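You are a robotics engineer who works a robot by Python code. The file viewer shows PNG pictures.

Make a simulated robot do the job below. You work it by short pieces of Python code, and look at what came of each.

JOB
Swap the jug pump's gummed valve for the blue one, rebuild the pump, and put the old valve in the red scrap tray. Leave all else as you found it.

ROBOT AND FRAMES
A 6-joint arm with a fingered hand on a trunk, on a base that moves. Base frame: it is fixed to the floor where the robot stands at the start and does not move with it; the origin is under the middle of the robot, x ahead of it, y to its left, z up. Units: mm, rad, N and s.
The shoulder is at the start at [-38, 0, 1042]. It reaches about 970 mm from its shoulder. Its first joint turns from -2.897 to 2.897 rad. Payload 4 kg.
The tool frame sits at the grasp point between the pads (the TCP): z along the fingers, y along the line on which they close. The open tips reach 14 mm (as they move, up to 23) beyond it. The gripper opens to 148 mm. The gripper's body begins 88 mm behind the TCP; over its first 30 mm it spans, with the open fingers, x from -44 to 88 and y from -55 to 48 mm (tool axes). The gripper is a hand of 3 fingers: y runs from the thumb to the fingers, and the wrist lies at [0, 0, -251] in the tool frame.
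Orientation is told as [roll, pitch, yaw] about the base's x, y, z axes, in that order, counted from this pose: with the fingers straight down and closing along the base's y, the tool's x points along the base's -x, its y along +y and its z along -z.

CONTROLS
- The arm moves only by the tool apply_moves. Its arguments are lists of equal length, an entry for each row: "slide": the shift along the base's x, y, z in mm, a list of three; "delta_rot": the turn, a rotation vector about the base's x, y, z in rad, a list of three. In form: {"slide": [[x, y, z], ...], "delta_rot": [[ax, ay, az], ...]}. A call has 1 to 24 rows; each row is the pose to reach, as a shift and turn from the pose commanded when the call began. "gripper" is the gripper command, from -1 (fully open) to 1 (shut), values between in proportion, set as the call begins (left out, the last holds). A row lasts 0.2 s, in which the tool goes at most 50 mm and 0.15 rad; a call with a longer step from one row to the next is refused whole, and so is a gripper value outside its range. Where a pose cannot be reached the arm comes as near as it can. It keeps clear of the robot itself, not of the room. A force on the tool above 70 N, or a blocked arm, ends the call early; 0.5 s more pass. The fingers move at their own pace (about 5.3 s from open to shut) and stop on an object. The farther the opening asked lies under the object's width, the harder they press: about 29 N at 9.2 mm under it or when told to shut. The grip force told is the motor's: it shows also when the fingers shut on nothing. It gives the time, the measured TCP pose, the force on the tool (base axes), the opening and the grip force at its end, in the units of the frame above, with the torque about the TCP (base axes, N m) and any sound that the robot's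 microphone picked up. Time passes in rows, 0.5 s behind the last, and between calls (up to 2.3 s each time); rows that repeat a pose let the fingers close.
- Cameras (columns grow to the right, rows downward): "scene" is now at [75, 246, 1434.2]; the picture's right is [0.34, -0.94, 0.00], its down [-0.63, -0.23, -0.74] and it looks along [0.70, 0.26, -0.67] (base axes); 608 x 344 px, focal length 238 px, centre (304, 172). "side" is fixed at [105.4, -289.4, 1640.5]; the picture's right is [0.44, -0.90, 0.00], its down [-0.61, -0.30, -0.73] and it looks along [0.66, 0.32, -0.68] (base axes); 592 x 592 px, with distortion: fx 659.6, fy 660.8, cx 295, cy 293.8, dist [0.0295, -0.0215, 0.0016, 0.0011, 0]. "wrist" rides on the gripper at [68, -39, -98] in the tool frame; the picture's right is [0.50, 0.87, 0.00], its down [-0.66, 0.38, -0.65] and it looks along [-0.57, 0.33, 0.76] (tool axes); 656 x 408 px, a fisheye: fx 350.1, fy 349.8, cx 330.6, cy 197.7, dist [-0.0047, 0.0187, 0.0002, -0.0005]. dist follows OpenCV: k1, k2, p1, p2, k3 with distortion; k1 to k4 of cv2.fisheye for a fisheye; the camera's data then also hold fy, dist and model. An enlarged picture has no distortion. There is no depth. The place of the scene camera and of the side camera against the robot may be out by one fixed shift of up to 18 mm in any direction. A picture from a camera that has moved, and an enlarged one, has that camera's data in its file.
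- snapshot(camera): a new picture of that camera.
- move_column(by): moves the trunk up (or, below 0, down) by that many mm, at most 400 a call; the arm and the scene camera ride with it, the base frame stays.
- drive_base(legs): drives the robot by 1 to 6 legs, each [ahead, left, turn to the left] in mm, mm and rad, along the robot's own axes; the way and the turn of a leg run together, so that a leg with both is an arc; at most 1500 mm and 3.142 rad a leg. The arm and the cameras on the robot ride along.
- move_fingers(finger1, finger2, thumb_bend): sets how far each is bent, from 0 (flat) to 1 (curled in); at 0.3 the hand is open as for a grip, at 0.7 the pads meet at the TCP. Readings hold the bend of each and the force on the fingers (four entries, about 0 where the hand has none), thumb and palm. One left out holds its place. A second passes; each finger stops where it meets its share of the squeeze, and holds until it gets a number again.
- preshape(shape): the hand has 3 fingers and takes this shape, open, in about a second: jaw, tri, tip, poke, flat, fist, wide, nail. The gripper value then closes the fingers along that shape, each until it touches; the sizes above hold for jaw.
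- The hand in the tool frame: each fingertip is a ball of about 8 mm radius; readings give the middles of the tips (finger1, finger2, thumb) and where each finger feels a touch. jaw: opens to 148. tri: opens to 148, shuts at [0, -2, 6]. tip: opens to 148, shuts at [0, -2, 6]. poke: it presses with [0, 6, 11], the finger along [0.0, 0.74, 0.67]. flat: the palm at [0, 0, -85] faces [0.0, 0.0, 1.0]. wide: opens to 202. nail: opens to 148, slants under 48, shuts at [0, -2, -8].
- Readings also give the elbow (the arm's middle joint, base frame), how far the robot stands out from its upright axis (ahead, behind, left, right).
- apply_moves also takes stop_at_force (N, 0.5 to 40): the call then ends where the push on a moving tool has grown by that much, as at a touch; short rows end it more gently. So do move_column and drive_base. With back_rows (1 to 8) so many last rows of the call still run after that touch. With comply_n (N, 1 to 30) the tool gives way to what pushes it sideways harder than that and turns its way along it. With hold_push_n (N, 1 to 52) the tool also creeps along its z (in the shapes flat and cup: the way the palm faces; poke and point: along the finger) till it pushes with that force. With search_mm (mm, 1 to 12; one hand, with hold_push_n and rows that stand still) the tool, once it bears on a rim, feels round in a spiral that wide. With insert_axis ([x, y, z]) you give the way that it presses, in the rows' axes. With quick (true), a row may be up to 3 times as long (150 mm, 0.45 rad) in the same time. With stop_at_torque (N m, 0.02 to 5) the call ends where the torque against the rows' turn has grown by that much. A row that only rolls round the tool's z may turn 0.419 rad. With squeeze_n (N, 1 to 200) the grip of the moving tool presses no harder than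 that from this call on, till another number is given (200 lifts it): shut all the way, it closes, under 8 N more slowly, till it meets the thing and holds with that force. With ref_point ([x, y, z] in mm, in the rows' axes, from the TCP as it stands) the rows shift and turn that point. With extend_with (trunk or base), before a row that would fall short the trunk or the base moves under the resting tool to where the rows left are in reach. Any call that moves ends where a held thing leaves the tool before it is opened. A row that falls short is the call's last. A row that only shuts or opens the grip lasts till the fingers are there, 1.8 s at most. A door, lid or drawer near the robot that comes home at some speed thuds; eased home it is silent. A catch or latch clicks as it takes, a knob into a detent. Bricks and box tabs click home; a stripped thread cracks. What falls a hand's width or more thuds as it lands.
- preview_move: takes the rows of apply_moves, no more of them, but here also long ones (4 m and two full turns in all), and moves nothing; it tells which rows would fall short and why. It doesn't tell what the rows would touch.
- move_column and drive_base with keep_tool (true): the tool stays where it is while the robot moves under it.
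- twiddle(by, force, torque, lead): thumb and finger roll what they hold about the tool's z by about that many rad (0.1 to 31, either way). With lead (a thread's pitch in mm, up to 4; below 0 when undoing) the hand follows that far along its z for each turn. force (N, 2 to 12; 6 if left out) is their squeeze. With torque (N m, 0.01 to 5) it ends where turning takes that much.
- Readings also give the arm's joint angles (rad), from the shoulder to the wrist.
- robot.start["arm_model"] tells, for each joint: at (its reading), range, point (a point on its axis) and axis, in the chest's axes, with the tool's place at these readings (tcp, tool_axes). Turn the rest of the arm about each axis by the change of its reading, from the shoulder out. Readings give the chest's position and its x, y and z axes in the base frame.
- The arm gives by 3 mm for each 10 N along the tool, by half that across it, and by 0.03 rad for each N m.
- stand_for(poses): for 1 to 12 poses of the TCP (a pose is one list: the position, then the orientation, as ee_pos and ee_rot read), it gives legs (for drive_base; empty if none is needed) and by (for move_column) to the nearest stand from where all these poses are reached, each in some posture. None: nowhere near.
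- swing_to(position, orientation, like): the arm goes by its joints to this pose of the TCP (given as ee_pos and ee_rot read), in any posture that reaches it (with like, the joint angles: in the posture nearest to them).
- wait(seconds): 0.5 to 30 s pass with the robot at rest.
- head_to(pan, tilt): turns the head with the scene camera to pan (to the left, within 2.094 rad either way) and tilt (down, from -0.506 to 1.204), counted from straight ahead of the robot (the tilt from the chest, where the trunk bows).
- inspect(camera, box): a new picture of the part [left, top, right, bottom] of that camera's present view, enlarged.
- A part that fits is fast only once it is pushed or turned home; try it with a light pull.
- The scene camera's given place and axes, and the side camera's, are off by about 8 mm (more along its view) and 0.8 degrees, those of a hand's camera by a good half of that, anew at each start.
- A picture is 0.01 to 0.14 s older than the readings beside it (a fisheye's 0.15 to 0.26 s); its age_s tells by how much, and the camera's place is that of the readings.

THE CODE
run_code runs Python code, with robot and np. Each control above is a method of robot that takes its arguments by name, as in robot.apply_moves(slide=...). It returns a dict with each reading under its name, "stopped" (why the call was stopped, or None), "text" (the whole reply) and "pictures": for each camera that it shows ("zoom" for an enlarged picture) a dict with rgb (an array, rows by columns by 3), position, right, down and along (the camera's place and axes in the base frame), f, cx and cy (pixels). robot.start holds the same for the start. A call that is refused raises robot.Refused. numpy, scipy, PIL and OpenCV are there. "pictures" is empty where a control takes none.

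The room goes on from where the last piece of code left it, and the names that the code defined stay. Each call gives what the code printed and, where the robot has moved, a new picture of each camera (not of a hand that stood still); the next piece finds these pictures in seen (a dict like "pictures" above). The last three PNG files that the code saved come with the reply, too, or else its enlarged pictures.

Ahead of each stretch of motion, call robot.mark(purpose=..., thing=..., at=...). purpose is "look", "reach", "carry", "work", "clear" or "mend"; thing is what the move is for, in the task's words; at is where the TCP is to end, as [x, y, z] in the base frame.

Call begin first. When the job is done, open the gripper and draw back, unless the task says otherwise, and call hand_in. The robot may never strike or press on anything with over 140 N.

Request:
begin()

```text
The code runs in /workdir/runs/start0.
t: 0.0
ee_pos: [318.5, -245.3, 1050.3]
ee_rot: [0.0, 0.0, -0.001]
ft_force: [-0.7, -0.4, 0.6]
ft_torque: [-0.03, 0.0, 0.03]
grip_width: 147.8
grasp_force: 0.0
shape: jaw
bend: [0.3, 0.3, 0.3]
finger forces: [0.1, 0.0, 0.0, 0.1, 0.0, 0.1]
fingertips: [[71.1, 40.8, 6.5], [-70.9, 40.6, 5.7], [0.2, -82.0, 6.3]]
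joint angles: [0.677, 0.019, 0.0, 1.815, 0.124, 1.166, -2.288]
elbow: [64.9, -30.5, 1404.0]
trunk travel left (down, up): [-193.0, 124.0]
robot x, y, heading: [-1.6, -0.7, 0.001]
stands out: [401.0, 310.0, 361.0, 335.0]
chest position: [-67.6, 0.1, 1048.0]
chest axes: [[0.9834, 0.0, -0.1815], [0.0, 1.0, 0.0], [0.1815, 0.0, 0.9834]]
head pan, tilt: [0.351, 0.733]
at 0 s; pictures: scene, wrist, side
```

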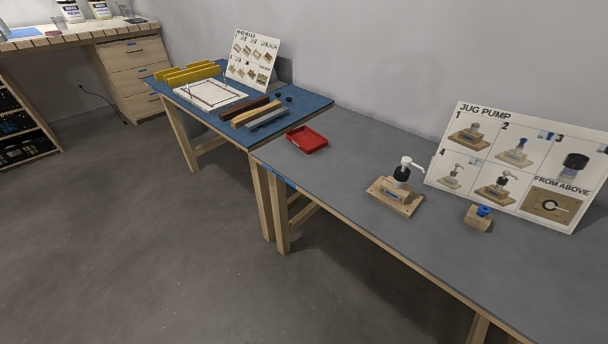

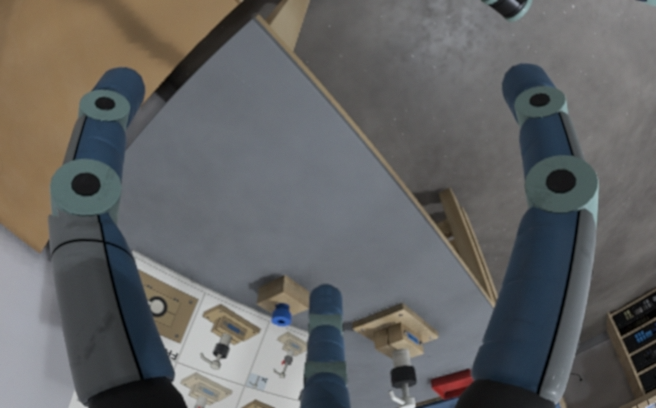

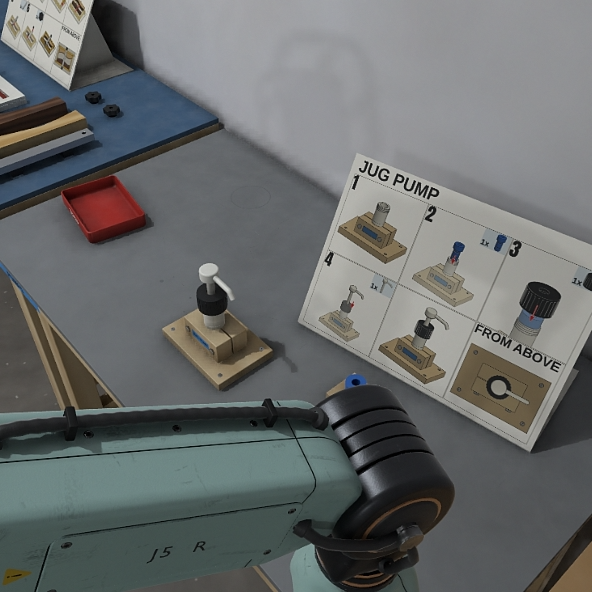

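```python
from PIL import Image
import json
def sv(p,name):
    Image.fromarray(p['rgb']).save(name)
r=robot.inspect(camera='side',box=[295,145,592,455]); sv(r['pictures']['zoom'],'a.png'); print(r['text'])
print({k:v for k,v in r['pictures']['zoom'].items() if k!='rgb'}, r['pictures']['zoom']['rgb'].shape)
r=robot.inspect(camera='side',box=[150,250,290,400]); sv(r['pictures']['zoom'],'b.png')
r=robot.inspect(camera='scene',box=[355,140,510,240]); sv(r['pictures']['zoom'],'c.png')
print(robot.start.keys()); print(robot.start['arm_model'])
```

```text
1.92 times; it has an f, cx and cy of its own
{'position': array([ 105.4, -289.4, 1640.5]), 'right': array([ 0.4417, -0.8972,  0.    ]), 'down': array([-0.6131, -0.3018, -0.7301]), 'along': array([ 0.655 ,  0.3225, -0.6833]), 'f': 1264.0, 'cx': 23.8, 'cy': 284.4, 'age_s': 0.076} (592, 592, 3)
dict_keys(['stopped', 'text', 't', 'ee_pos', 'ee_rot', 'ft_force', 'ft_torque', 'grip_width', 'grasp_force', 'shape', 'bend', 'finger forces', 'fingertips', 'joint angles', 'elbow', 'trunk travel left (down, up)', 'robot x, y, heading', 'stands out', 'chest position', 'chest axes', 'head pan, tilt', 'pictures', 'arm_model'])
{'at': [0.67701, 0.01972, 0.0, 1.81497, 0.12392, 1.16658, -2.28865], 'range': [[-2.86234, 2.86234], [-1.46608, 2.05949], [0.0, 0.0], [0.03491, 2.56563], [-2.86234, 2.86234], [-2.00713, 2.00713], [-3.00197, 3.00197]], 'point': [[30.0, 0.0, -167.5], [30.0, 0.0, 0.0], [31.7, -1.4, 112.3], [65.4, -28.5, 373.6], [156.4, -101.6, 381.4], [333.2, -243.7, 320.1], [345.9, -243.7, 251.3]], 'axis': [[0.0, 0.0, -1.0], [0.6265, 0.7794, 0.0], [0.0, 0.0, 0.0], [0.6265, 0.7794, 0.0], [0.7524, -0.6048, -0.2609], [0.6468, 0.7533, 0.1193], [0.1815, -0.0001, -0.9834]], 'slides': [False, False, False, False, False, False, False], 'tcp':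 [378.7, -243.7, 73.6], 'tool_axes': [[-0.9834, -0.0001, -0.1815], [-0.0001, 1.0, -0.0002], [0.1815, -0.0001, -0.9834]]}
at 0 s; pictures: a.png, b.png, c.png
```

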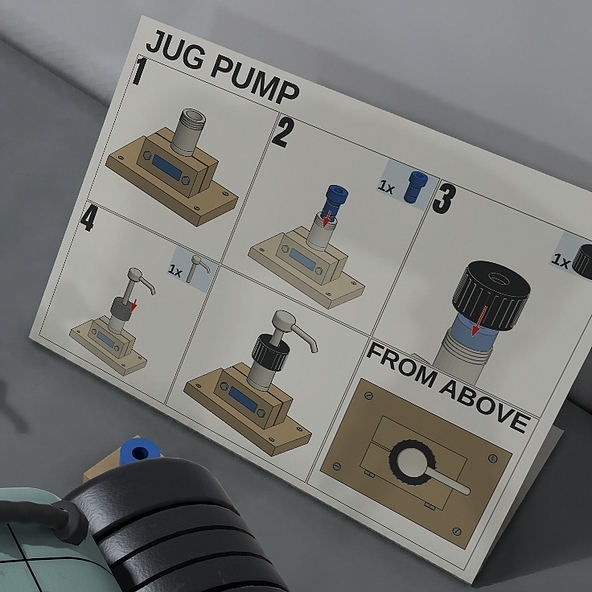

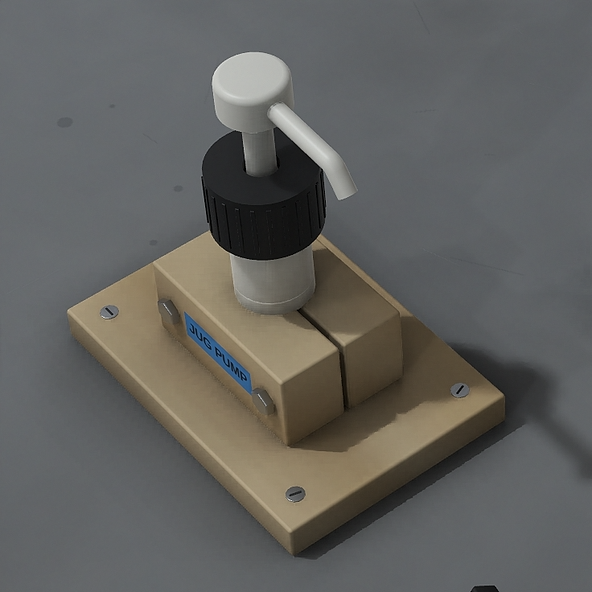

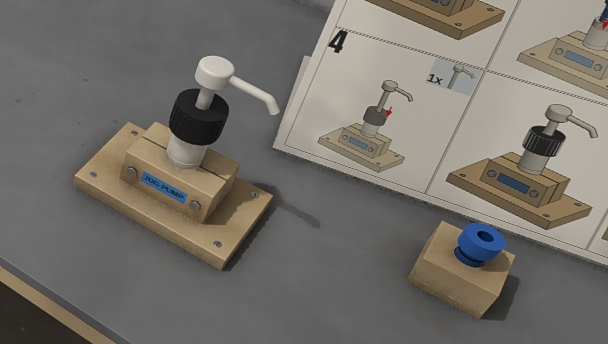

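```python
r=robot.inspect(camera='side',box=[405,215,515,325]); sv(r['pictures']['zoom'],'a.png')
r=robot.inspect(camera='side',box=[490,250,592,352]); sv(r['pictures']['zoom'],'b.png')
r=robot.inspect(camera='side',box=[305,255,405,355]); sv(r['pictures']['zoom'],'c.png')
```

```text
at 0 s; pictures: a.png, b.png, c.png
```

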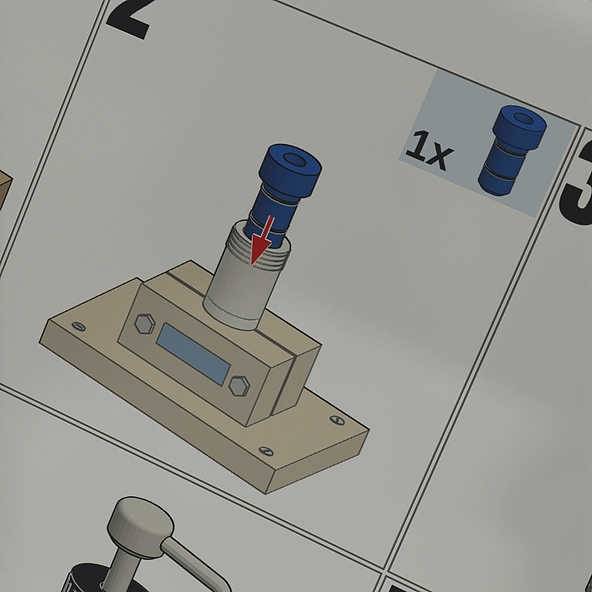

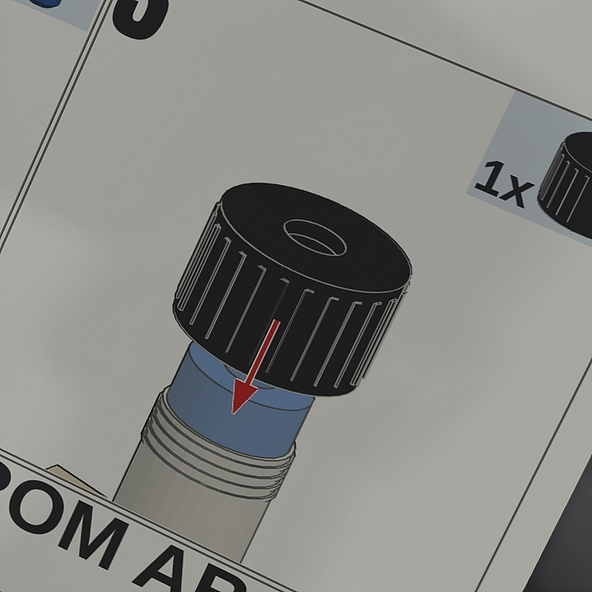

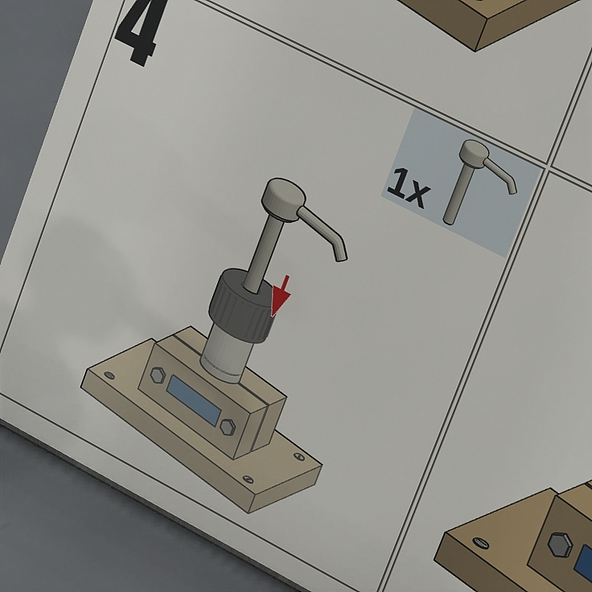

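```python
r=robot.inspect(camera='side',box=[330,180,425,275]); sv(r['pictures']['zoom'],'a.png')
r=robot.inspect(camera='scene',box=[420,95,608,240]); sv(r['pictures']['zoom'],'b.png')
r=robot.inspect(camera='scene',box=[440,190,520,240]); sv(r['pictures']['zoom'],'c.png')
```

```text
at 0 s; pictures: a.png, b.png, c.png
```

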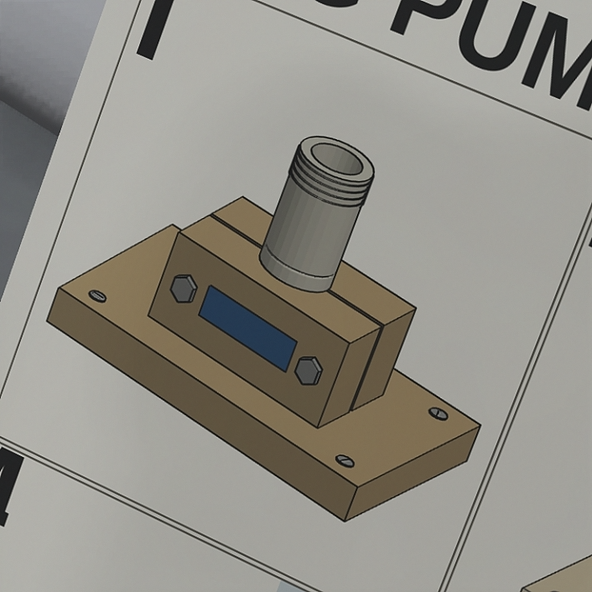

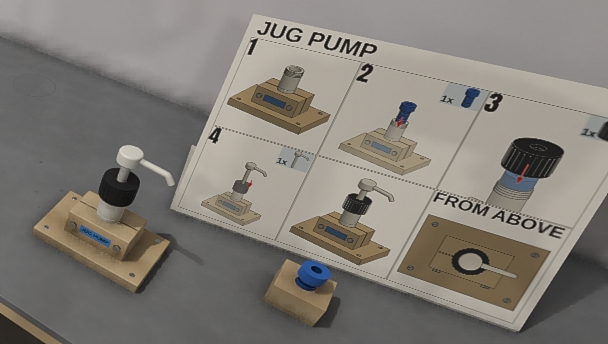

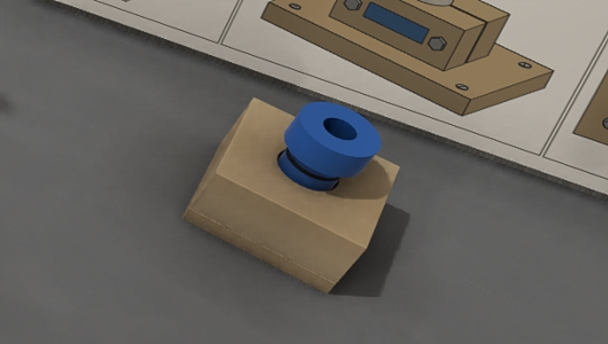

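```python
import cv2
from scipy.spatial.transform import Rotation as Rot
from scipy.optimize import least_squares
np.set_printoptions(precision=3,suppress=True,linewidth=150)
def meta(p): return {k:v for k,v in p.items() if k!='rgb'}
for k,p in robot.start['pictures'].items(): print(k,meta(p))
def zoom(cam,box,name=None,up=1):
    p=robot.inspect(camera=cam,box=[int(b) for b in box])['pictures']['zoom']
    if name:
        im=p['rgb']
        if up!=1: im=cv2.resize(im,None,fx=up,fy=up,interpolation=cv2.INTER_CUBIC)
        Image.fromarray(im).save(name)
    return p
S0=zoom('side',[155,255,295,395],'a.png',2)
C0=zoom('scene',[335,150,459,220],'b.png',2)
W0=zoom('wrist',[240,268,465,408],'c.png',2)
print(meta(S0),meta(C0),meta(W0),sep='\n')
```

```text
scene {'position': array([  75. ,  246. , 1434.2]), 'right': array([ 0.344, -0.939,  0.   ]), 'down': array([-0.628, -0.23 , -0.743]), 'along': array([ 0.698,  0.256, -0.669]), 'f': 238.1, 'cx': 304.0, 'cy': 172.0, 'age_s': 0.036}
wrist {'position': array([ 250.5, -283.6, 1148.7]), 'right': array([-0.5  ,  0.866, -0.001]), 'down': array([0.655, 0.379, 0.653]), 'along': array([ 0.566,  0.327, -0.757]), 'f': 350.1, 'cx': 330.6, 'cy': 197.7, 'fy': 349.8, 'dist': array([-0.005,  0.019,  0.   , -0.001]), 'model': 'fisheye', 'age_s': 0.207}
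side {'position': array([ 105.4, -289.4, 1640.5]), 'right': array([ 0.442, -0.897,  0.   ]), 'down': array([-0.613, -0.302, -0.73 ]), 'along': array([ 0.655,  0.323, -0.683]), 'f': 659.6, 'cx': 295.0, 'cy': 293.8, 'fy': 660.8, 'dist': array([ 0.029, -0.021,  0.002,  0.001,  0.   ]), 'model': 'radial', 'age_s': 0.076}
{'position': array([ 105.4, -289.4, 1640.5]), 'right': array([ 0.442, -0.897,  0.   ]), 'down': array([-0.613, -0.302, -0.73 ]), 'along': array([ 0.655,  0.323, -0.683]), 'f': 2790.8, 'cx': 591.9, 'cy': 164.6, 'age_s': 0.076}
{'position': array([  75. ,  246. , 1434.2]), 'right': array([ 0.344, -0.939,  0.   ]), 'down': array([-0.628, -0.23 , -0.743]), 'along': array([ 0.698,  0.256, -0.669]), 'f': 1167.6, 'cx': -152.0, 'cy': 108.3, 'age_s': 0.036}
{'position': array([ 250.5, -283.6, 1148.7]), 'right': array([-0.5  ,  0.866, -0.001]), 'down': array([0.655, 0.379, 0.653]), 'along': array([ 0.566,  0.327, -0.757]), 'f': 855.2, 'cx': 258.9, 'cy': -70.3, 'age_s': 0.207}
at 0 s; pictures: a.png, b.png, c.png
```

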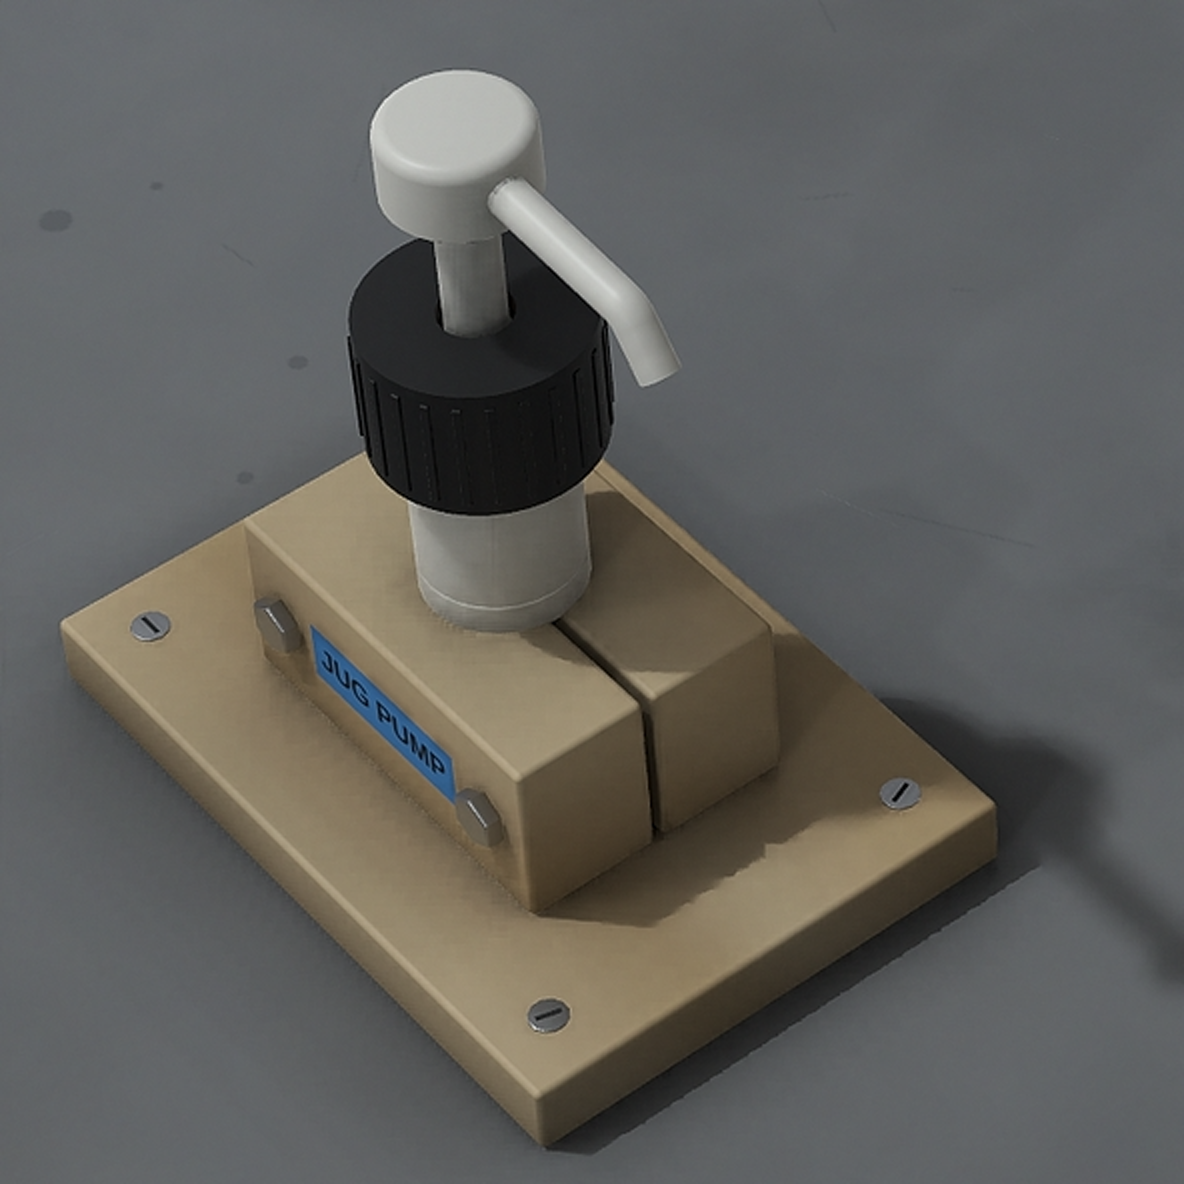

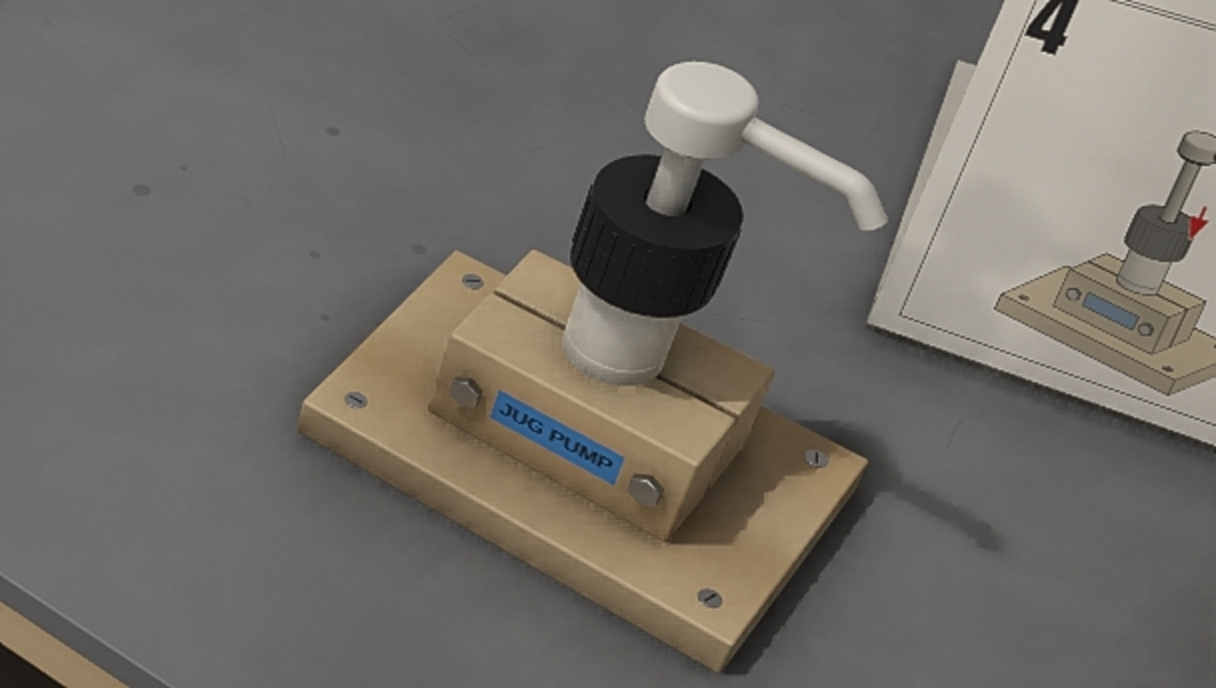

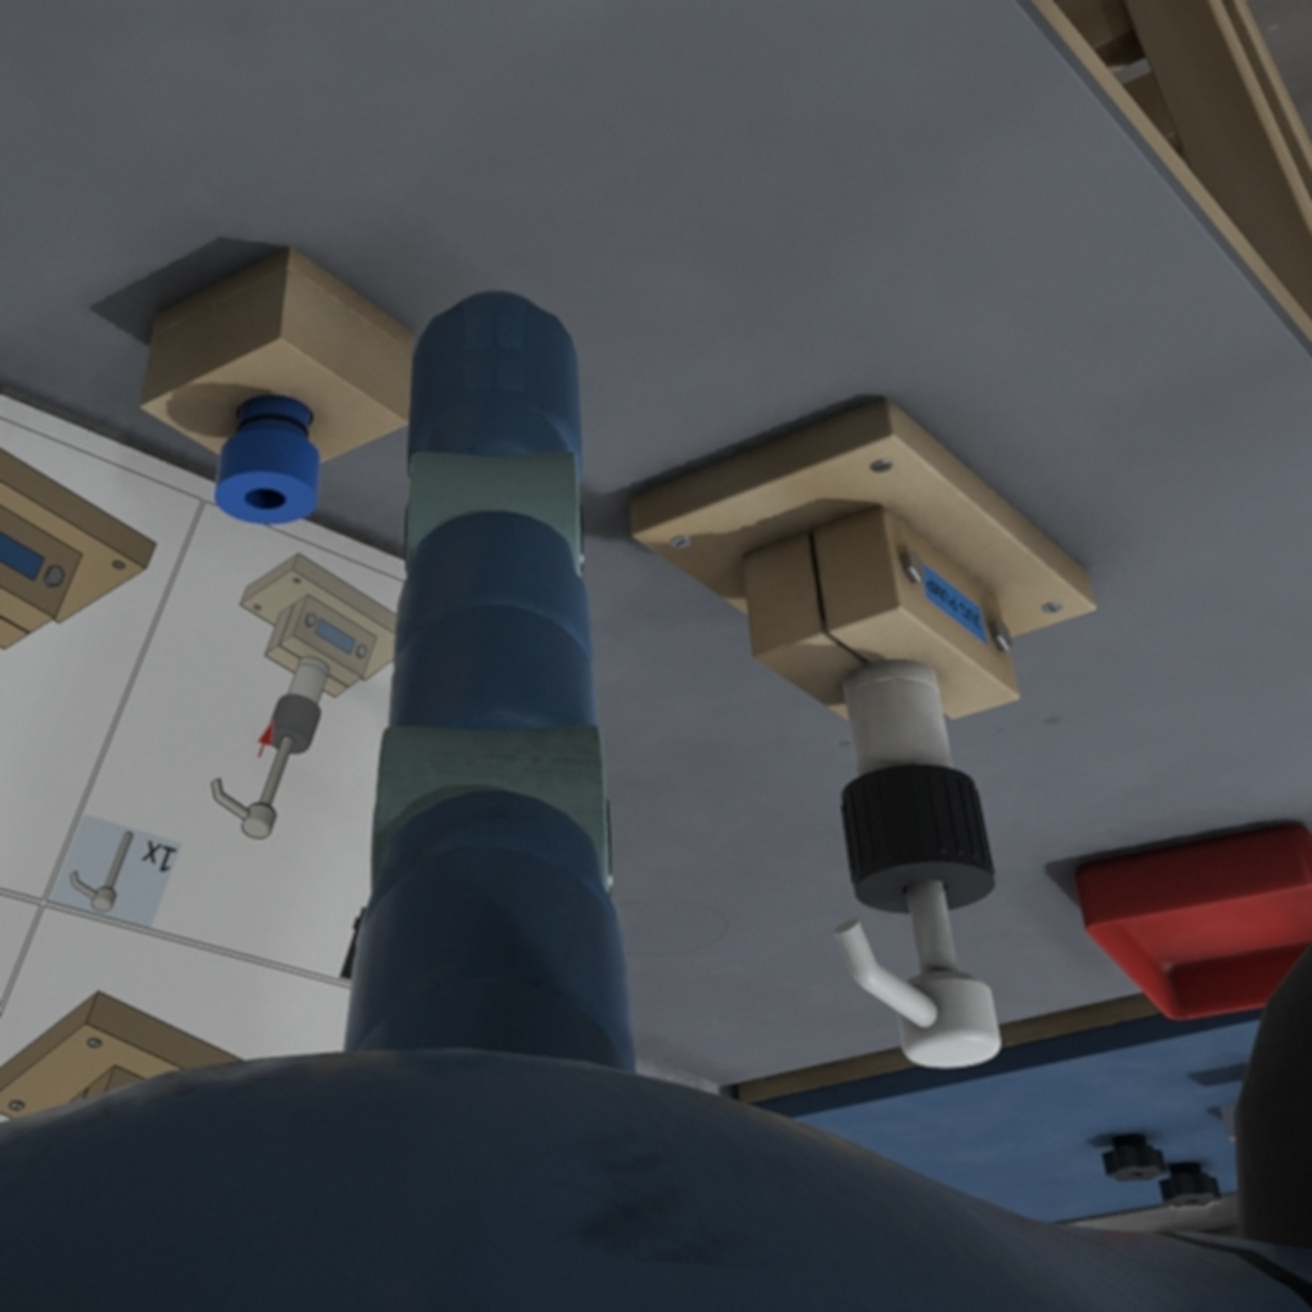

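```python
def Rc(p): 
    M=np.array([p['right'],p['down'],p['along']]).T
    U,_,Vt=np.linalg.svd(M); return U@Vt
def ray(p,uv,up=1):
    u=(uv[0]+.5)/up-.5; v=(uv[1]+.5)/up-.5
    if 'model' in p:
        K=np.array([[p['f'],0,p['cx']],[0,p['fy'],p['cy']],[0,0,1]])
        pt=np.array([[[u,v]]],float)
        x,y=(cv2.fisheye.undistortPoints(pt,K,np.array(p['dist'],float)) if p['model']=='fisheye' else cv2.undistortPoints(pt,K,np.array(p['dist'],float)))[0,0]
    else: x,y=(u-p['cx'])/p['f'],(v-p['cy'])/p['f']
    d=Rc(p)@np.array([x,y,1]); return np.array(p['position'],float),d/np.linalg.norm(d)
def proj(p,X,up=1):
    X=np.atleast_2d(X).astype(float); c=(X-p['position'])@Rc(p)
    if 'model' in p:
        K=np.array([[p['f'],0,p['cx']],[0,p['fy'],p['cy']],[0,0,1]])
        f=cv2.fisheye.projectPoints if p['model']=='fisheye' else cv2.projectPoints
        uv=f(c.reshape(-1,1,3),np.zeros(3),np.zeros(3),K,np.array(p['dist'],float))[0].reshape(-1,2)
    else: uv=c[:,:2]/c[:,2:]*p['f']+[p['cx'],p['cy']]
    return (uv+.5)*up-.5
def tri(rays):
    A=np.zeros((3,3));b=np.zeros(3)
    for o,d in rays:
        M=np.eye(3)-np.outer(d,d);A+=M;b+=M@o
    X=np.linalg.solve(A,b)
    return X,np.array([np.linalg.norm(np.cross(X-o,d)) for o,d in rays])
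def onz(r,z): o,d=r; return o+d*(z-o[2])/d[2]
pts={'scrFL':[(150,626),(356,400),(1052,607)],'scrFR':[(549,1015),(710,598),(881,465)],'scrBR':[(900,793),(817,458),(681,541)],
'headtop':[(454,120),(707,90),(951,1042)],'blkFR':[(520,779),(696,465),(901,607)],'blkFL':[(246,521),(452,334),(1019,696)],'blkBR':[(772,625),(773,373),(752,655)],
'plFRtop':[(541,1097),(729,645),(892,434)],'plFRbot':[(544,1147),(721,672),(886,398)],'plBRtop':[(996,804),(867,461),(634,537)],'plFLtop':[(61,624),(302,405),(1097,607)],'tip':[(661,376),(875,223),(848,928)]}
for k,v in pts.items():
    rs=[ray(p,uv,2) for p,uv in zip([S0,C0,W0],v)]
    print(k,*tri(rs),'| s+c',tri(rs[:2])[0],'c+w',tri(rs[1:])[0],'s+w',tri([rs[0],rs[2]])[0])
P0=robot.start['pictures']
print('blue',tri([ray(P0['side'],(356,381)),ray(P0['scene'],(484.6,208.5)),ray(W0,(266,497),2)]))
for a,b in [((62,192),(286,134)),((114,175),(306,125)),((146,215),(328,140)),((88,234),(307,151))]:
    print('tray',tri([ray(P0['side'],a),ray(P0['scene'],b)]))
for a,b in [((357,153),(458,101)),((298,322),(424,182)),((530,451),(570,235))]:
    print('card',tri([ray(P0['side'],a),ray(P0['scene'],b)]))
```

```text
scrFL [704.225 226.012 834.979] [ 9.98  10.447  8.884] | s+c [691.469 225.71  844.558] c+w [705.    221.464 831.3  ] s+w [722.207 241.898 824.487]
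scrFR [652.985 103.462 835.6  ] [ 9.588 10.214  9.263] | s+c [641.742 105.389 844.15 ] c+w [653.965  98.815 831.904] s+w [669.924 115.855 824.827]
scrBR [728.938  70.766 837.234] [ 9.457 10.201  9.218] | s+c [718.498  73.454 843.835] c+w [729.921  66.259 833.615] s+w [744.51   79.688 829.851]
headtop [718.265 148.901 986.012] [9.858 9.082 6.97 ] | s+c [707.831 149.905 992.363] c+w [718.09  143.993 982.684] s+w [733.923 161.129 980.901]
blkFR [672.823 118.82  873.561] [9.083 9.991 8.575] | s+c [662.622 120.5   880.337] c+w [673.315 114.385 870.297] s+w [687.972 129.797 865.993]
blkFL [707.525 200.77  872.98 ] [9.6   9.908 8.373] | s+c [695.8   201.036 881.129] c+w [708.153 196.273 869.535] s+w [724.021 214.625 864.673]
blkBR [726.742  95.782 873.588] [ 9.721 10.805  9.01 ] | s+c [716.536  98.103 879.549] c+w [726.984  91.13  870.179] s+w [742.697 105.616 867.052]
plFRtop [637.167  96.236 833.547] [ 9.161 10.399  9.422] | s+c [626.488  98.263 841.371] c+w [638.084  91.753 830.006] s+w [653.045 107.701 823.601]
plFRbot [635.718  95.394 821.134] [ 9.446 10.16   9.553] | s+c [624.408  97.438 830.047] c+w [636.964  90.802 817.348] s+w [652.498 107.76  809.544]
plBRtop [734.622  53.807 836.879] [ 8.818 10.684  9.189] | s+c [725.682  56.658 841.517] c+w [735.086  49.61  833.636] s+w [748.281  60.775 831.758]
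plFLtop [697.927 243.695 833.005] [ 9.836 10.987  8.847] | s+c [685.668 243.162 841.978] c+w [698.269 239.193 829.483] s+w [715.629 259.751 822.958]
tip [693.493  94.043 968.728] [8.941 9.2   7.733] | s+c [684.444  96.127 973.593] c+w [693.642  89.486 965.707] s+w [706.498 102.79  965.02 ]
blue (array([ 696.911, -103.699,  883.501]), array([ 8.801, 10.124,  8.557]))
tray (array([907.429, 638.721, 854.537]), array([11.474, 11.474]))
tray (array([1000.16 ,  576.512,  860.582]), array([10.596, 10.596]))
tray (array([930.92 , 448.572, 847.279]), array([7.752, 7.752]))
tray (array([826.954, 509.258, 848.043]), array([10.215, 10.215]))
card (array([ 962.337,   22.767, 1084.386]), array([8.177, 8.177]))
card (array([809.041,  51.608, 834.21 ]), array([6.508, 6.508]))
card (array([ 726.957, -353.847,  829.285]), array([8.371, 8.371]))
at 0 s; pictures: none, as the robot has not moved
```

```python
for uv in [(250,153),(330,205),(420,265),(500,319),(335,105)]:
    print('edge scene',onz(ray(P0['scene'],uv),820))
for uv in [(257,17),(340,112),(420,205),(494,305),(130,145)]:
    print('edge wrist',onz(ray(P0['wrist'],uv),820))
for uv in [(283,253),(268,240)]:
    print('leg',onz(ray(P0['scene'],uv),0))
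print('leg2',onz(ray(P0['scene'],(481,316)),700))
poses=[[715,148,1080,0,0,0],[715,148,920,0,0,0],[697,-104,870,0,0,0],[697,-104,1000,0,0,0],[600,0,835,0,0,0]]
print(robot.stand_for(poses=poses)['text'])
print(robot.stand_for(poses=poses+[[900,530,880,0,0,0]])['text'])
p=robot.snapshot(camera='scene')['pictures']['scene']
Image.fromarray(cv2.resize(p['rgb'],None,fx=2,fy=2,interpolation=cv2.INTER_CUBIC)).save('a.png')
zoom('side',[50,160,160,260],'b.png')
zoom('side',[440,320,570,450],'c.png')
```

```text
edge scene [750.397 736.77  820.   ]
edge scene [591.128 342.499 820.   ]
edge scene [472.224  59.261 820.   ]
edge scene [ 398.2   -113.049  820.   ]
edge scene [1303.892  510.797  820.   ]
edge wrist [ 338.901 -311.381  820.   ]
edge wrist [ 389.183 -192.386  820.   ]
edge wrist [449.253 -35.615 820.   ]
edge wrist [577.147 276.494 820.   ]
edge wrist [ 545.427 -397.752  820.   ]
leg [781.599 650.958   0.   ]
leg [834.696 786.342   0.   ]
leg2 [ 451.76  -135.703  700.   ]
legs: [[225.0, 0.0, 0.0]]
by: 100.0
legs: [[450.0, 225.0, 0.0]]
by: 0.0
at 0 s; pictures: scene, wrist, side, a.png, b.png, c.png
```

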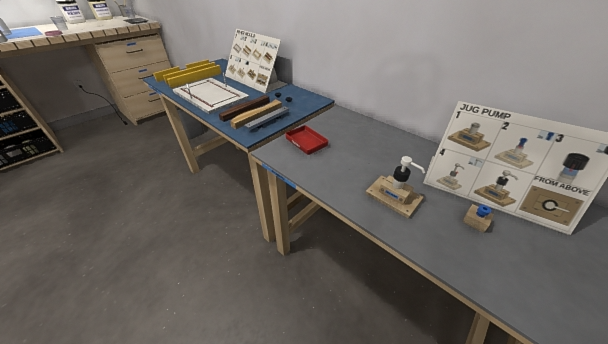

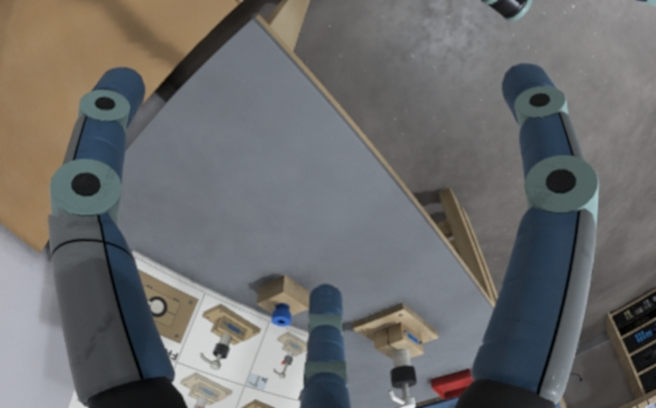

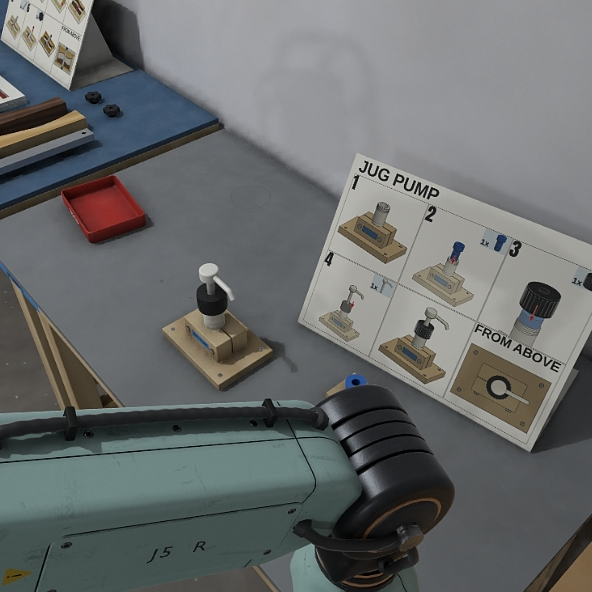

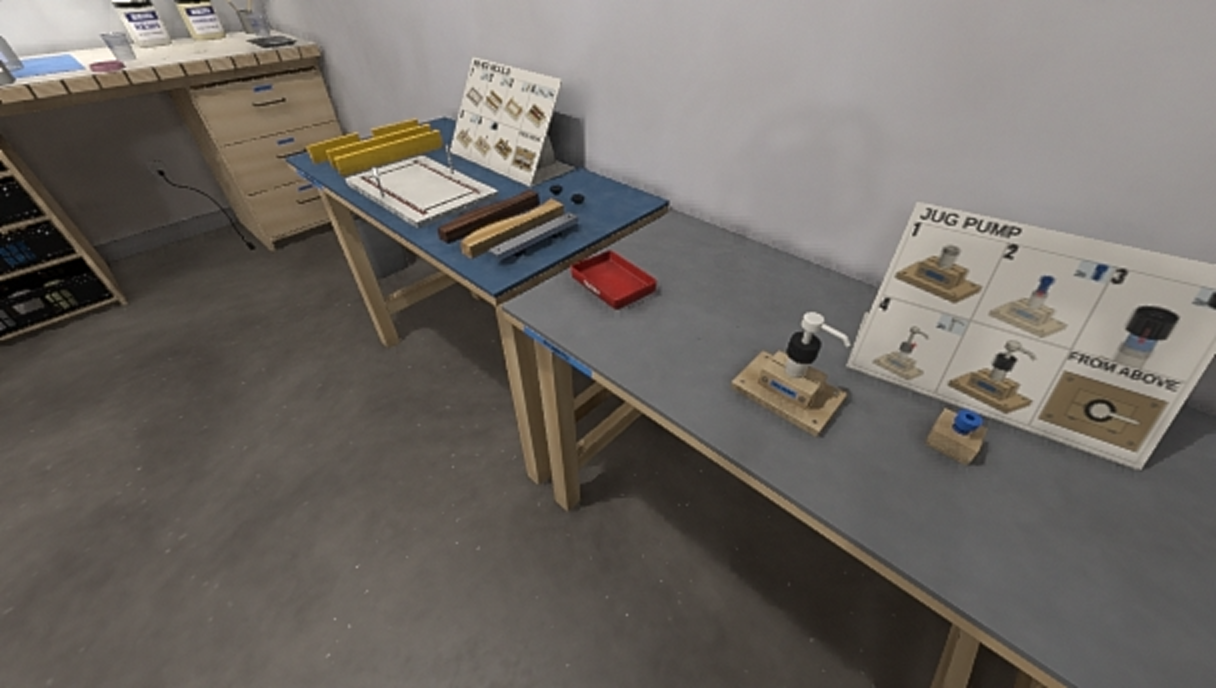

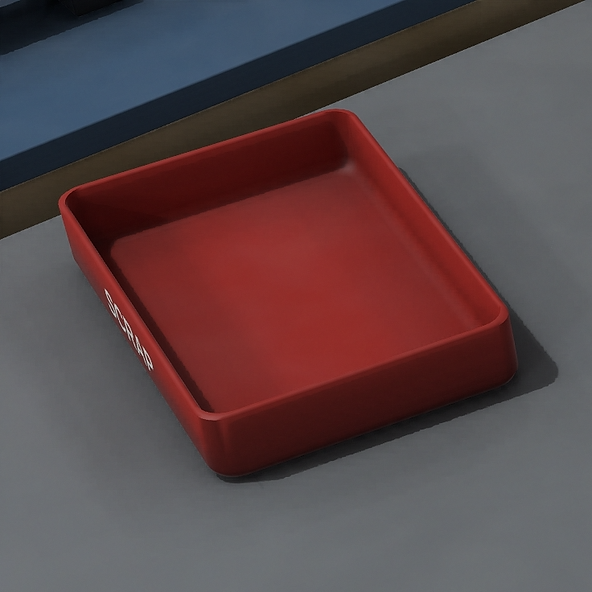

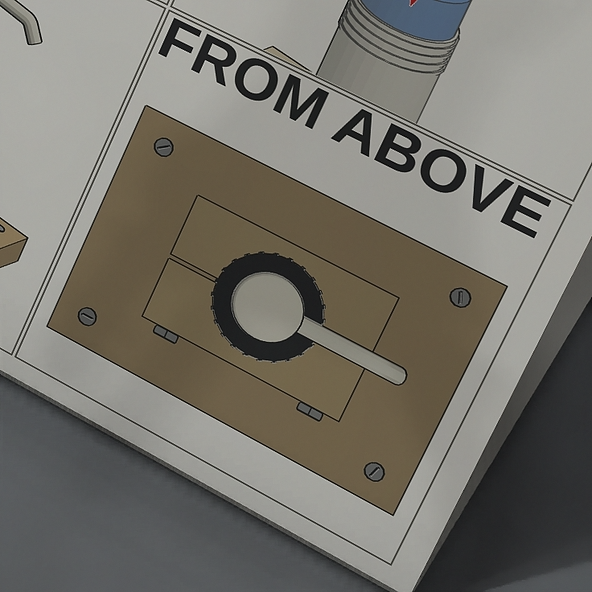

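```python
Z=zoom('wrist',[220,0,656,120],'a.png',2)
for uv,z in [((510,15),100),((510,15),0),((645,2),200),((285,20),600),((296,52),0)]: print(uv,onz(ray(P0['wrist'],uv),z))
AM=robot.start['arm_model']
R0=np.diag([-1.,1,-1])
def Rtool(rpy): return Rot.from_euler('xyz',rpy).as_matrix()@R0
def fk(q,cp,ca):
    T=np.eye(4); P=[]
    for i in range(7):
        a=np.array(AM['axis'][i]);p=np.array(AM['point'][i])
        P.append((T@np.r_[p,1])[:3])
        if not a.any(): continue
        R=Rot.from_rotvec(a/np.linalg.norm(a)*(q[i]-AM['at'][i])).as_matrix()
        M=np.eye(4);M[:3,:3]=R;M[:3,3]=p-R@p;T=T@M
    C=np.array(ca).T
    return cp+C@(T@np.r_[AM['tcp'],1])[:3], C@T[:3,:3]@np.array(AM['tool_axes']).T, [cp+C@p for p in P]
s=robot.start
print(fk(s['joint angles'],np.array(s['chest position']),s['chest axes'])[:2])
def ik(pos,rpy,cp,q0,ca=s['chest axes']):
    def f(q):
        p,R,_=fk(q,cp,ca); return np.r_[(p-pos)/300,Rot.from_matrix(R@Rtool(rpy).T).as_rotvec(),q[2]]
    r=least_squares(f,q0); return r.x,round(r.cost,6)
for col in (0,80):
  cp=np.array(s['chest position'])+[250,200,col]
  for pos,rpy in [([697,-104,875],[0,0,0]),([697,-104,1020],[0,0,0]),([715,148,1080],[0,0,0]),([715,148,930],[0,0,0]),([570,0,840],[0,0,0]),([905,535,860],[0,-.4,.45])]:
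    print(col,pos,*ik(np.array(pos),rpy,cp,np.array(s['joint angles'])))
```

```text
(510, 15) [102.626 276.235 100.   ]
(510, 15) [ 88.525 329.619   0.   ]
(645, 2) [-277.763  588.854  200.   ]
(285, 20) [ 382.742 -288.582  600.   ]
(296, 52) [ 609.925 -210.149    0.   ]
(array([ 318.302, -243.639, 1051.942]), array([[-1.   ,  0.   ,  0.001],
       [ 0.   ,  1.   , -0.001],
       [-0.001, -0.001, -1.   ]]))
0 [697, -104, 875] [ 0.582  0.556  0.     1.502  0.124  0.934 -2.22 ] 0.0
0 [697, -104, 1020] [ 0.609  0.409  0.     1.317  0.109  1.267 -2.205] 0.0
0 [715, 148, 1080] [ 0.117  0.162  0.     1.486  0.022  1.312 -1.692] 0.0
0 [715, 148, 930] [ 0.111  0.297 -0.     1.734  0.025  0.928 -1.694] 0.0
0 [570, 0, 840] [ 0.528  0.286  0.     2.14   0.172  0.563 -2.237] 0.0
0 [905, 535, 860] [-0.463  0.875  0.     0.96  -0.114  0.745 -1.513] 0.0
80 [697, -104, 875] [ 0.568  0.681  0.     1.529  0.139  0.782 -2.23 ] 0.0
80 [697, -104, 1020] [ 0.594  0.476  0.     1.442  0.116  1.075 -2.212] 0.0
80 [715, 148, 1080] [ 0.114  0.217  0.     1.641  0.023  1.102 -1.693] 0.0
80 [715, 148, 930] [ 0.107  0.422  0.     1.794  0.029  0.744 -1.697] 0.0
80 [570, 0, 840] [ 0.51   0.478  0.     2.146  0.248  0.369 -2.306] 0.0
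80 [905, 535, 860] [-0.453  0.99   0.     0.968 -0.123  0.622 -1.505] 0.0
at 0 s; pictures: a.png
```

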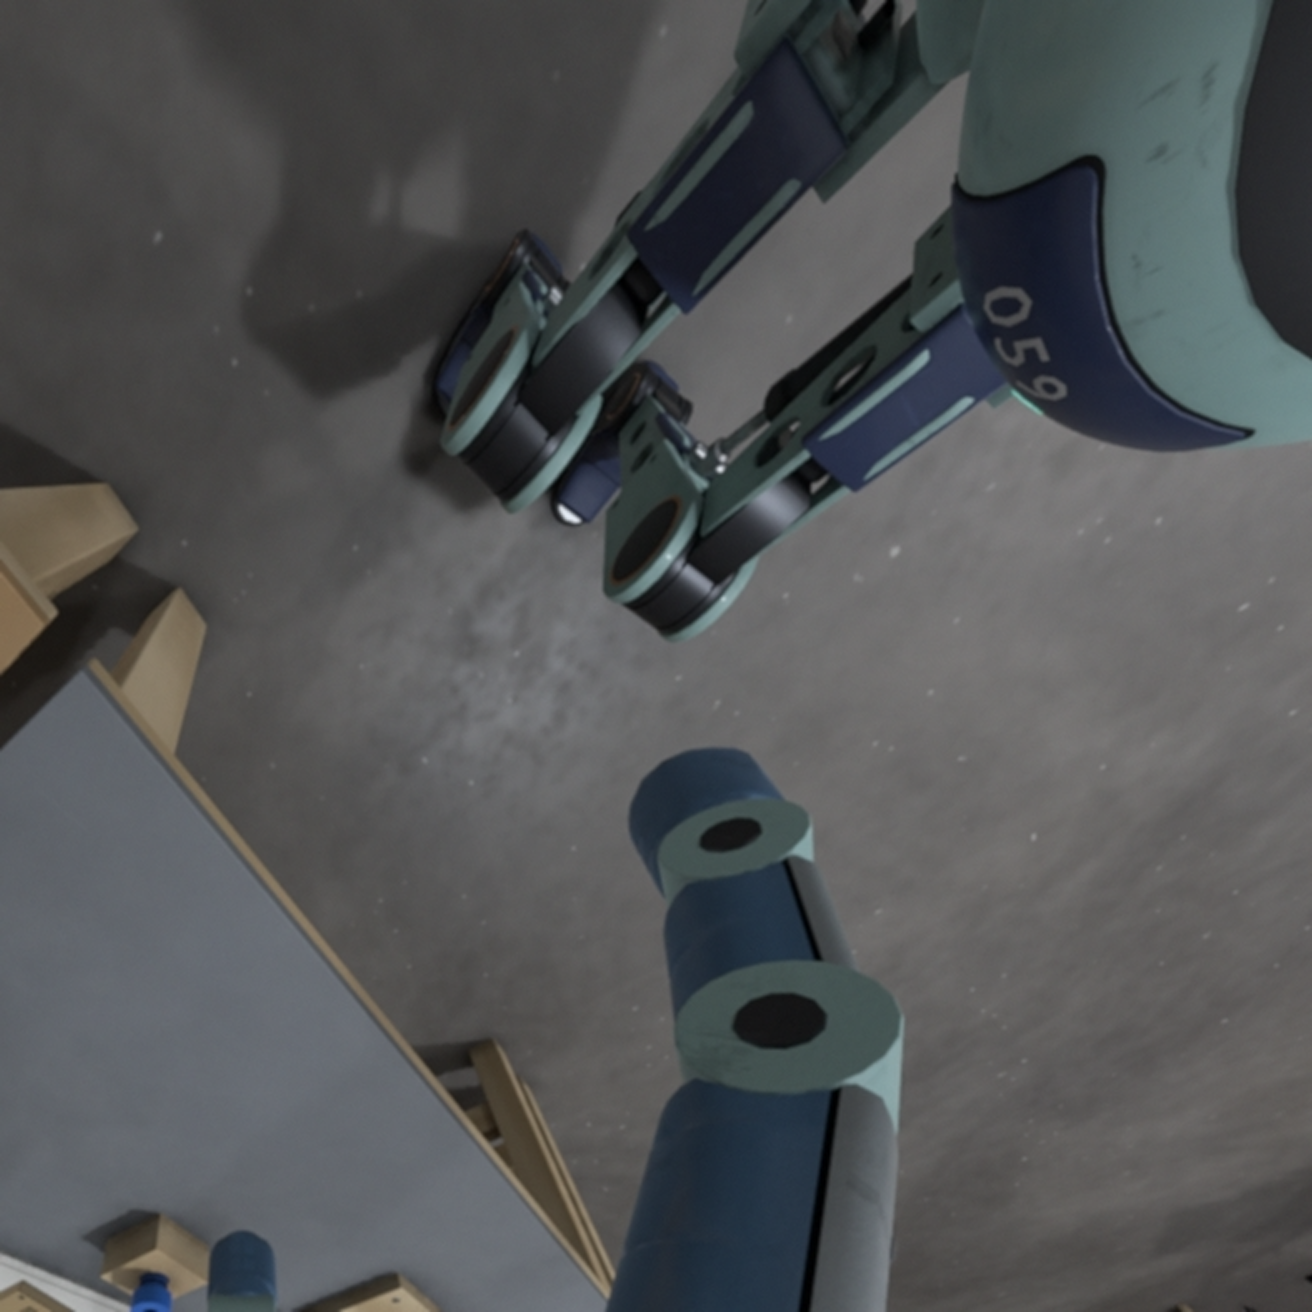

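```python
def show(r):
    global last
    last=r
    print({k:r[k] for k in ['stopped','t','ee_pos','ee_rot','ft_force','ft_torque','grip_width','grasp_force','finger forces','fingertips'] if k in r})
robot.mark(purpose='reach',thing='jug pump and blue valve',at=[568,-45,1050])
r=robot.drive_base(legs=[[250,200,0]]); print(r['text'])
r=robot.head_to(pan=-0.55,tilt=0.75); print(r['text']); last=r
```

```text
t: 2.5
ee_pos: [570.2, -44.4, 1051.5]
ee_rot: [0.0, 0.0, 0.001]
ft_force: [0.0, -0.5, -0.5]
ft_torque: [0.06, 0.03, 0.01]
grip_width: 147.8
grasp_force: 0.1
shape: jaw
bend: [0.3, 0.3, 0.3]
finger forces: [0.0, 0.0, 0.1, 0.0, 0.1, 0.1]
fingertips: [[71.1, 40.8, 6.5], [-70.9, 40.6, 5.7], [0.2, -82.0, 6.3]]
joint angles: [0.677, 0.019, 0.0, 1.815, 0.124, 1.168, -2.288]
elbow: [316.2, 171.8, 1400.9]
trunk travel left (down, up): [-193.0, 124.0]
robot x, y, heading: [251.5, 203.6, 0.002]
stands out: [401.0, 310.0, 361.0, 335.0]
chest position: [183.5, 198.7, 1047.4]
chest axes: [[0.9835, 0.0016, -0.181], [-0.0016, 1.0, 0.0002], [0.181, 0.0001, 0.9835]]
head pan, tilt: [0.351, 0.733]
t: 4.1
ee_pos: [571.8, -44.1, 1050.8]
ee_rot: [0.0, 0.0, 0.001]
ft_force: [-0.8, 0.0, 0.6]
ft_torque: [0.01, -0.01, 0.03]
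grip_width: 147.8
grasp_force: 0.0
shape: jaw
bend: [0.3, 0.3, 0.3]
finger forces: [0.1, 0.0, 0.0, 0.0, 0.1, 0.0]
fingertips: [[71.1, 40.8, 6.5], [-70.9, 40.6, 5.7], [0.2, -82.0, 6.3]]
joint angles: [0.677, 0.019, 0.0, 1.815, 0.124, 1.166, -2.288]
elbow: [315.0, 173.7, 1403.5]
trunk travel left (down, up): [-193.0, 124.0]
robot x, y, heading: [251.9, 203.9, 0.002]
stands out: [401.0, 310.0, 362.0, 335.0]
chest position: [184.4, 200.1, 1045.8]
chest axes: [[0.9834, 0.0015, -0.1815], [-0.0016, 1.0, 0.0], [0.1815, 0.0003, 0.9834]]
head pan, tilt: [-0.55, 0.749]
at 4 s; pictures: scene, wrist, side
```

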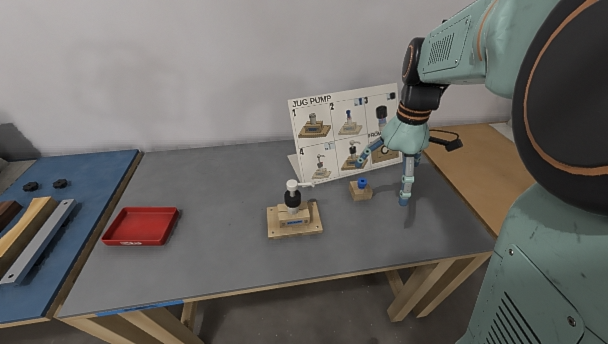

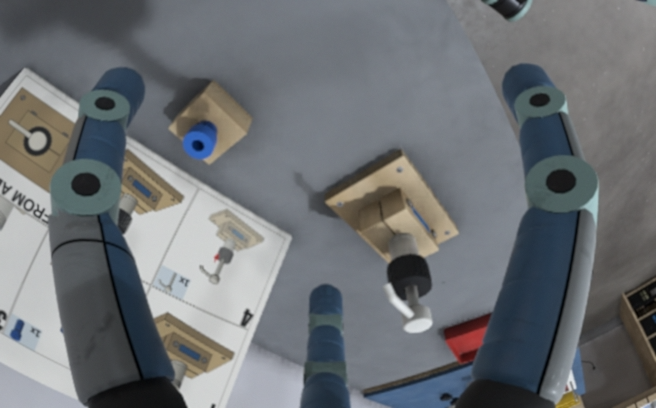

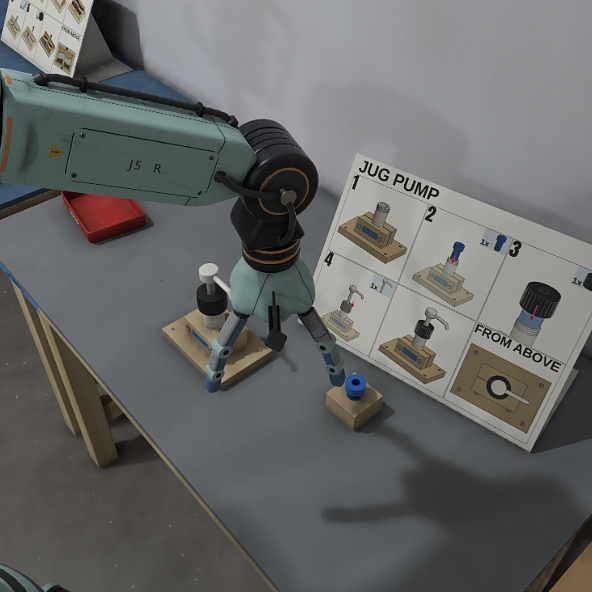

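```python
POSE1=(np.array(last['ee_pos']),np.array(last['ee_rot']))
rr=robot.inspect(camera='wrist',box=[300,140,500,340]); print(rr.keys())
W1=zoom('wrist',[300,140,500,340],'a.png',2)
W1b=zoom('wrist',[155,65,265,175],'b.png',2)
C1=zoom('scene',[255,170,379,240],'c.png',2)
print(meta(W1),meta(W1b),meta(C1),meta(seen['wrist']),sep='\n')
```

```text
dict_keys(['stopped', 'text', '2.87 times; it has an f, cx and cy of its own', 'pictures'])
{'position': array([ 502.4,  -83.1, 1149.3]), 'right': array([-0.502,  0.865, -0.   ]), 'down': array([0.654, 0.38 , 0.654]), 'along': array([ 0.566,  0.328, -0.757]), 'f': 1005.0, 'cx': 93.3, 'cy': 182.4, 'age_s': 0.202}
{'position': array([ 502.4,  -83.1, 1149.3]), 'right': array([-0.502,  0.865, -0.   ]), 'down': array([0.654, 0.38 , 0.654]), 'along': array([ 0.566,  0.328, -0.757]), 'f': 1683.9, 'cx': 975.6, 'cy': 752.1, 'age_s': 0.202}
{'position': array([ 316.6,  355.5, 1432.4]), 'right': array([-0.522, -0.853,  0.   ]), 'down': array([-0.581,  0.355, -0.732]), 'along': array([ 0.625, -0.382, -0.681]), 'f': 1167.6, 'cx': 240.3, 'cy': 10.2, 'age_s': 0.031}
{'position': array([ 502.4,  -83.1, 1149.3]), 'right': array([-0.502,  0.865, -0.   ]), 'down': array([0.654, 0.38 , 0.654]), 'along': array([ 0.566,  0.328, -0.757]), 'f': 350.1, 'cx': 330.6, 'cy': 197.7, 'fy': 349.8, 'dist': array([-0.005,  0.019,  0.   , -0.001]), 'model': 'fisheye', 'age_s': 0.202}
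at 4 s; pictures: a.png, b.png, c.png
```

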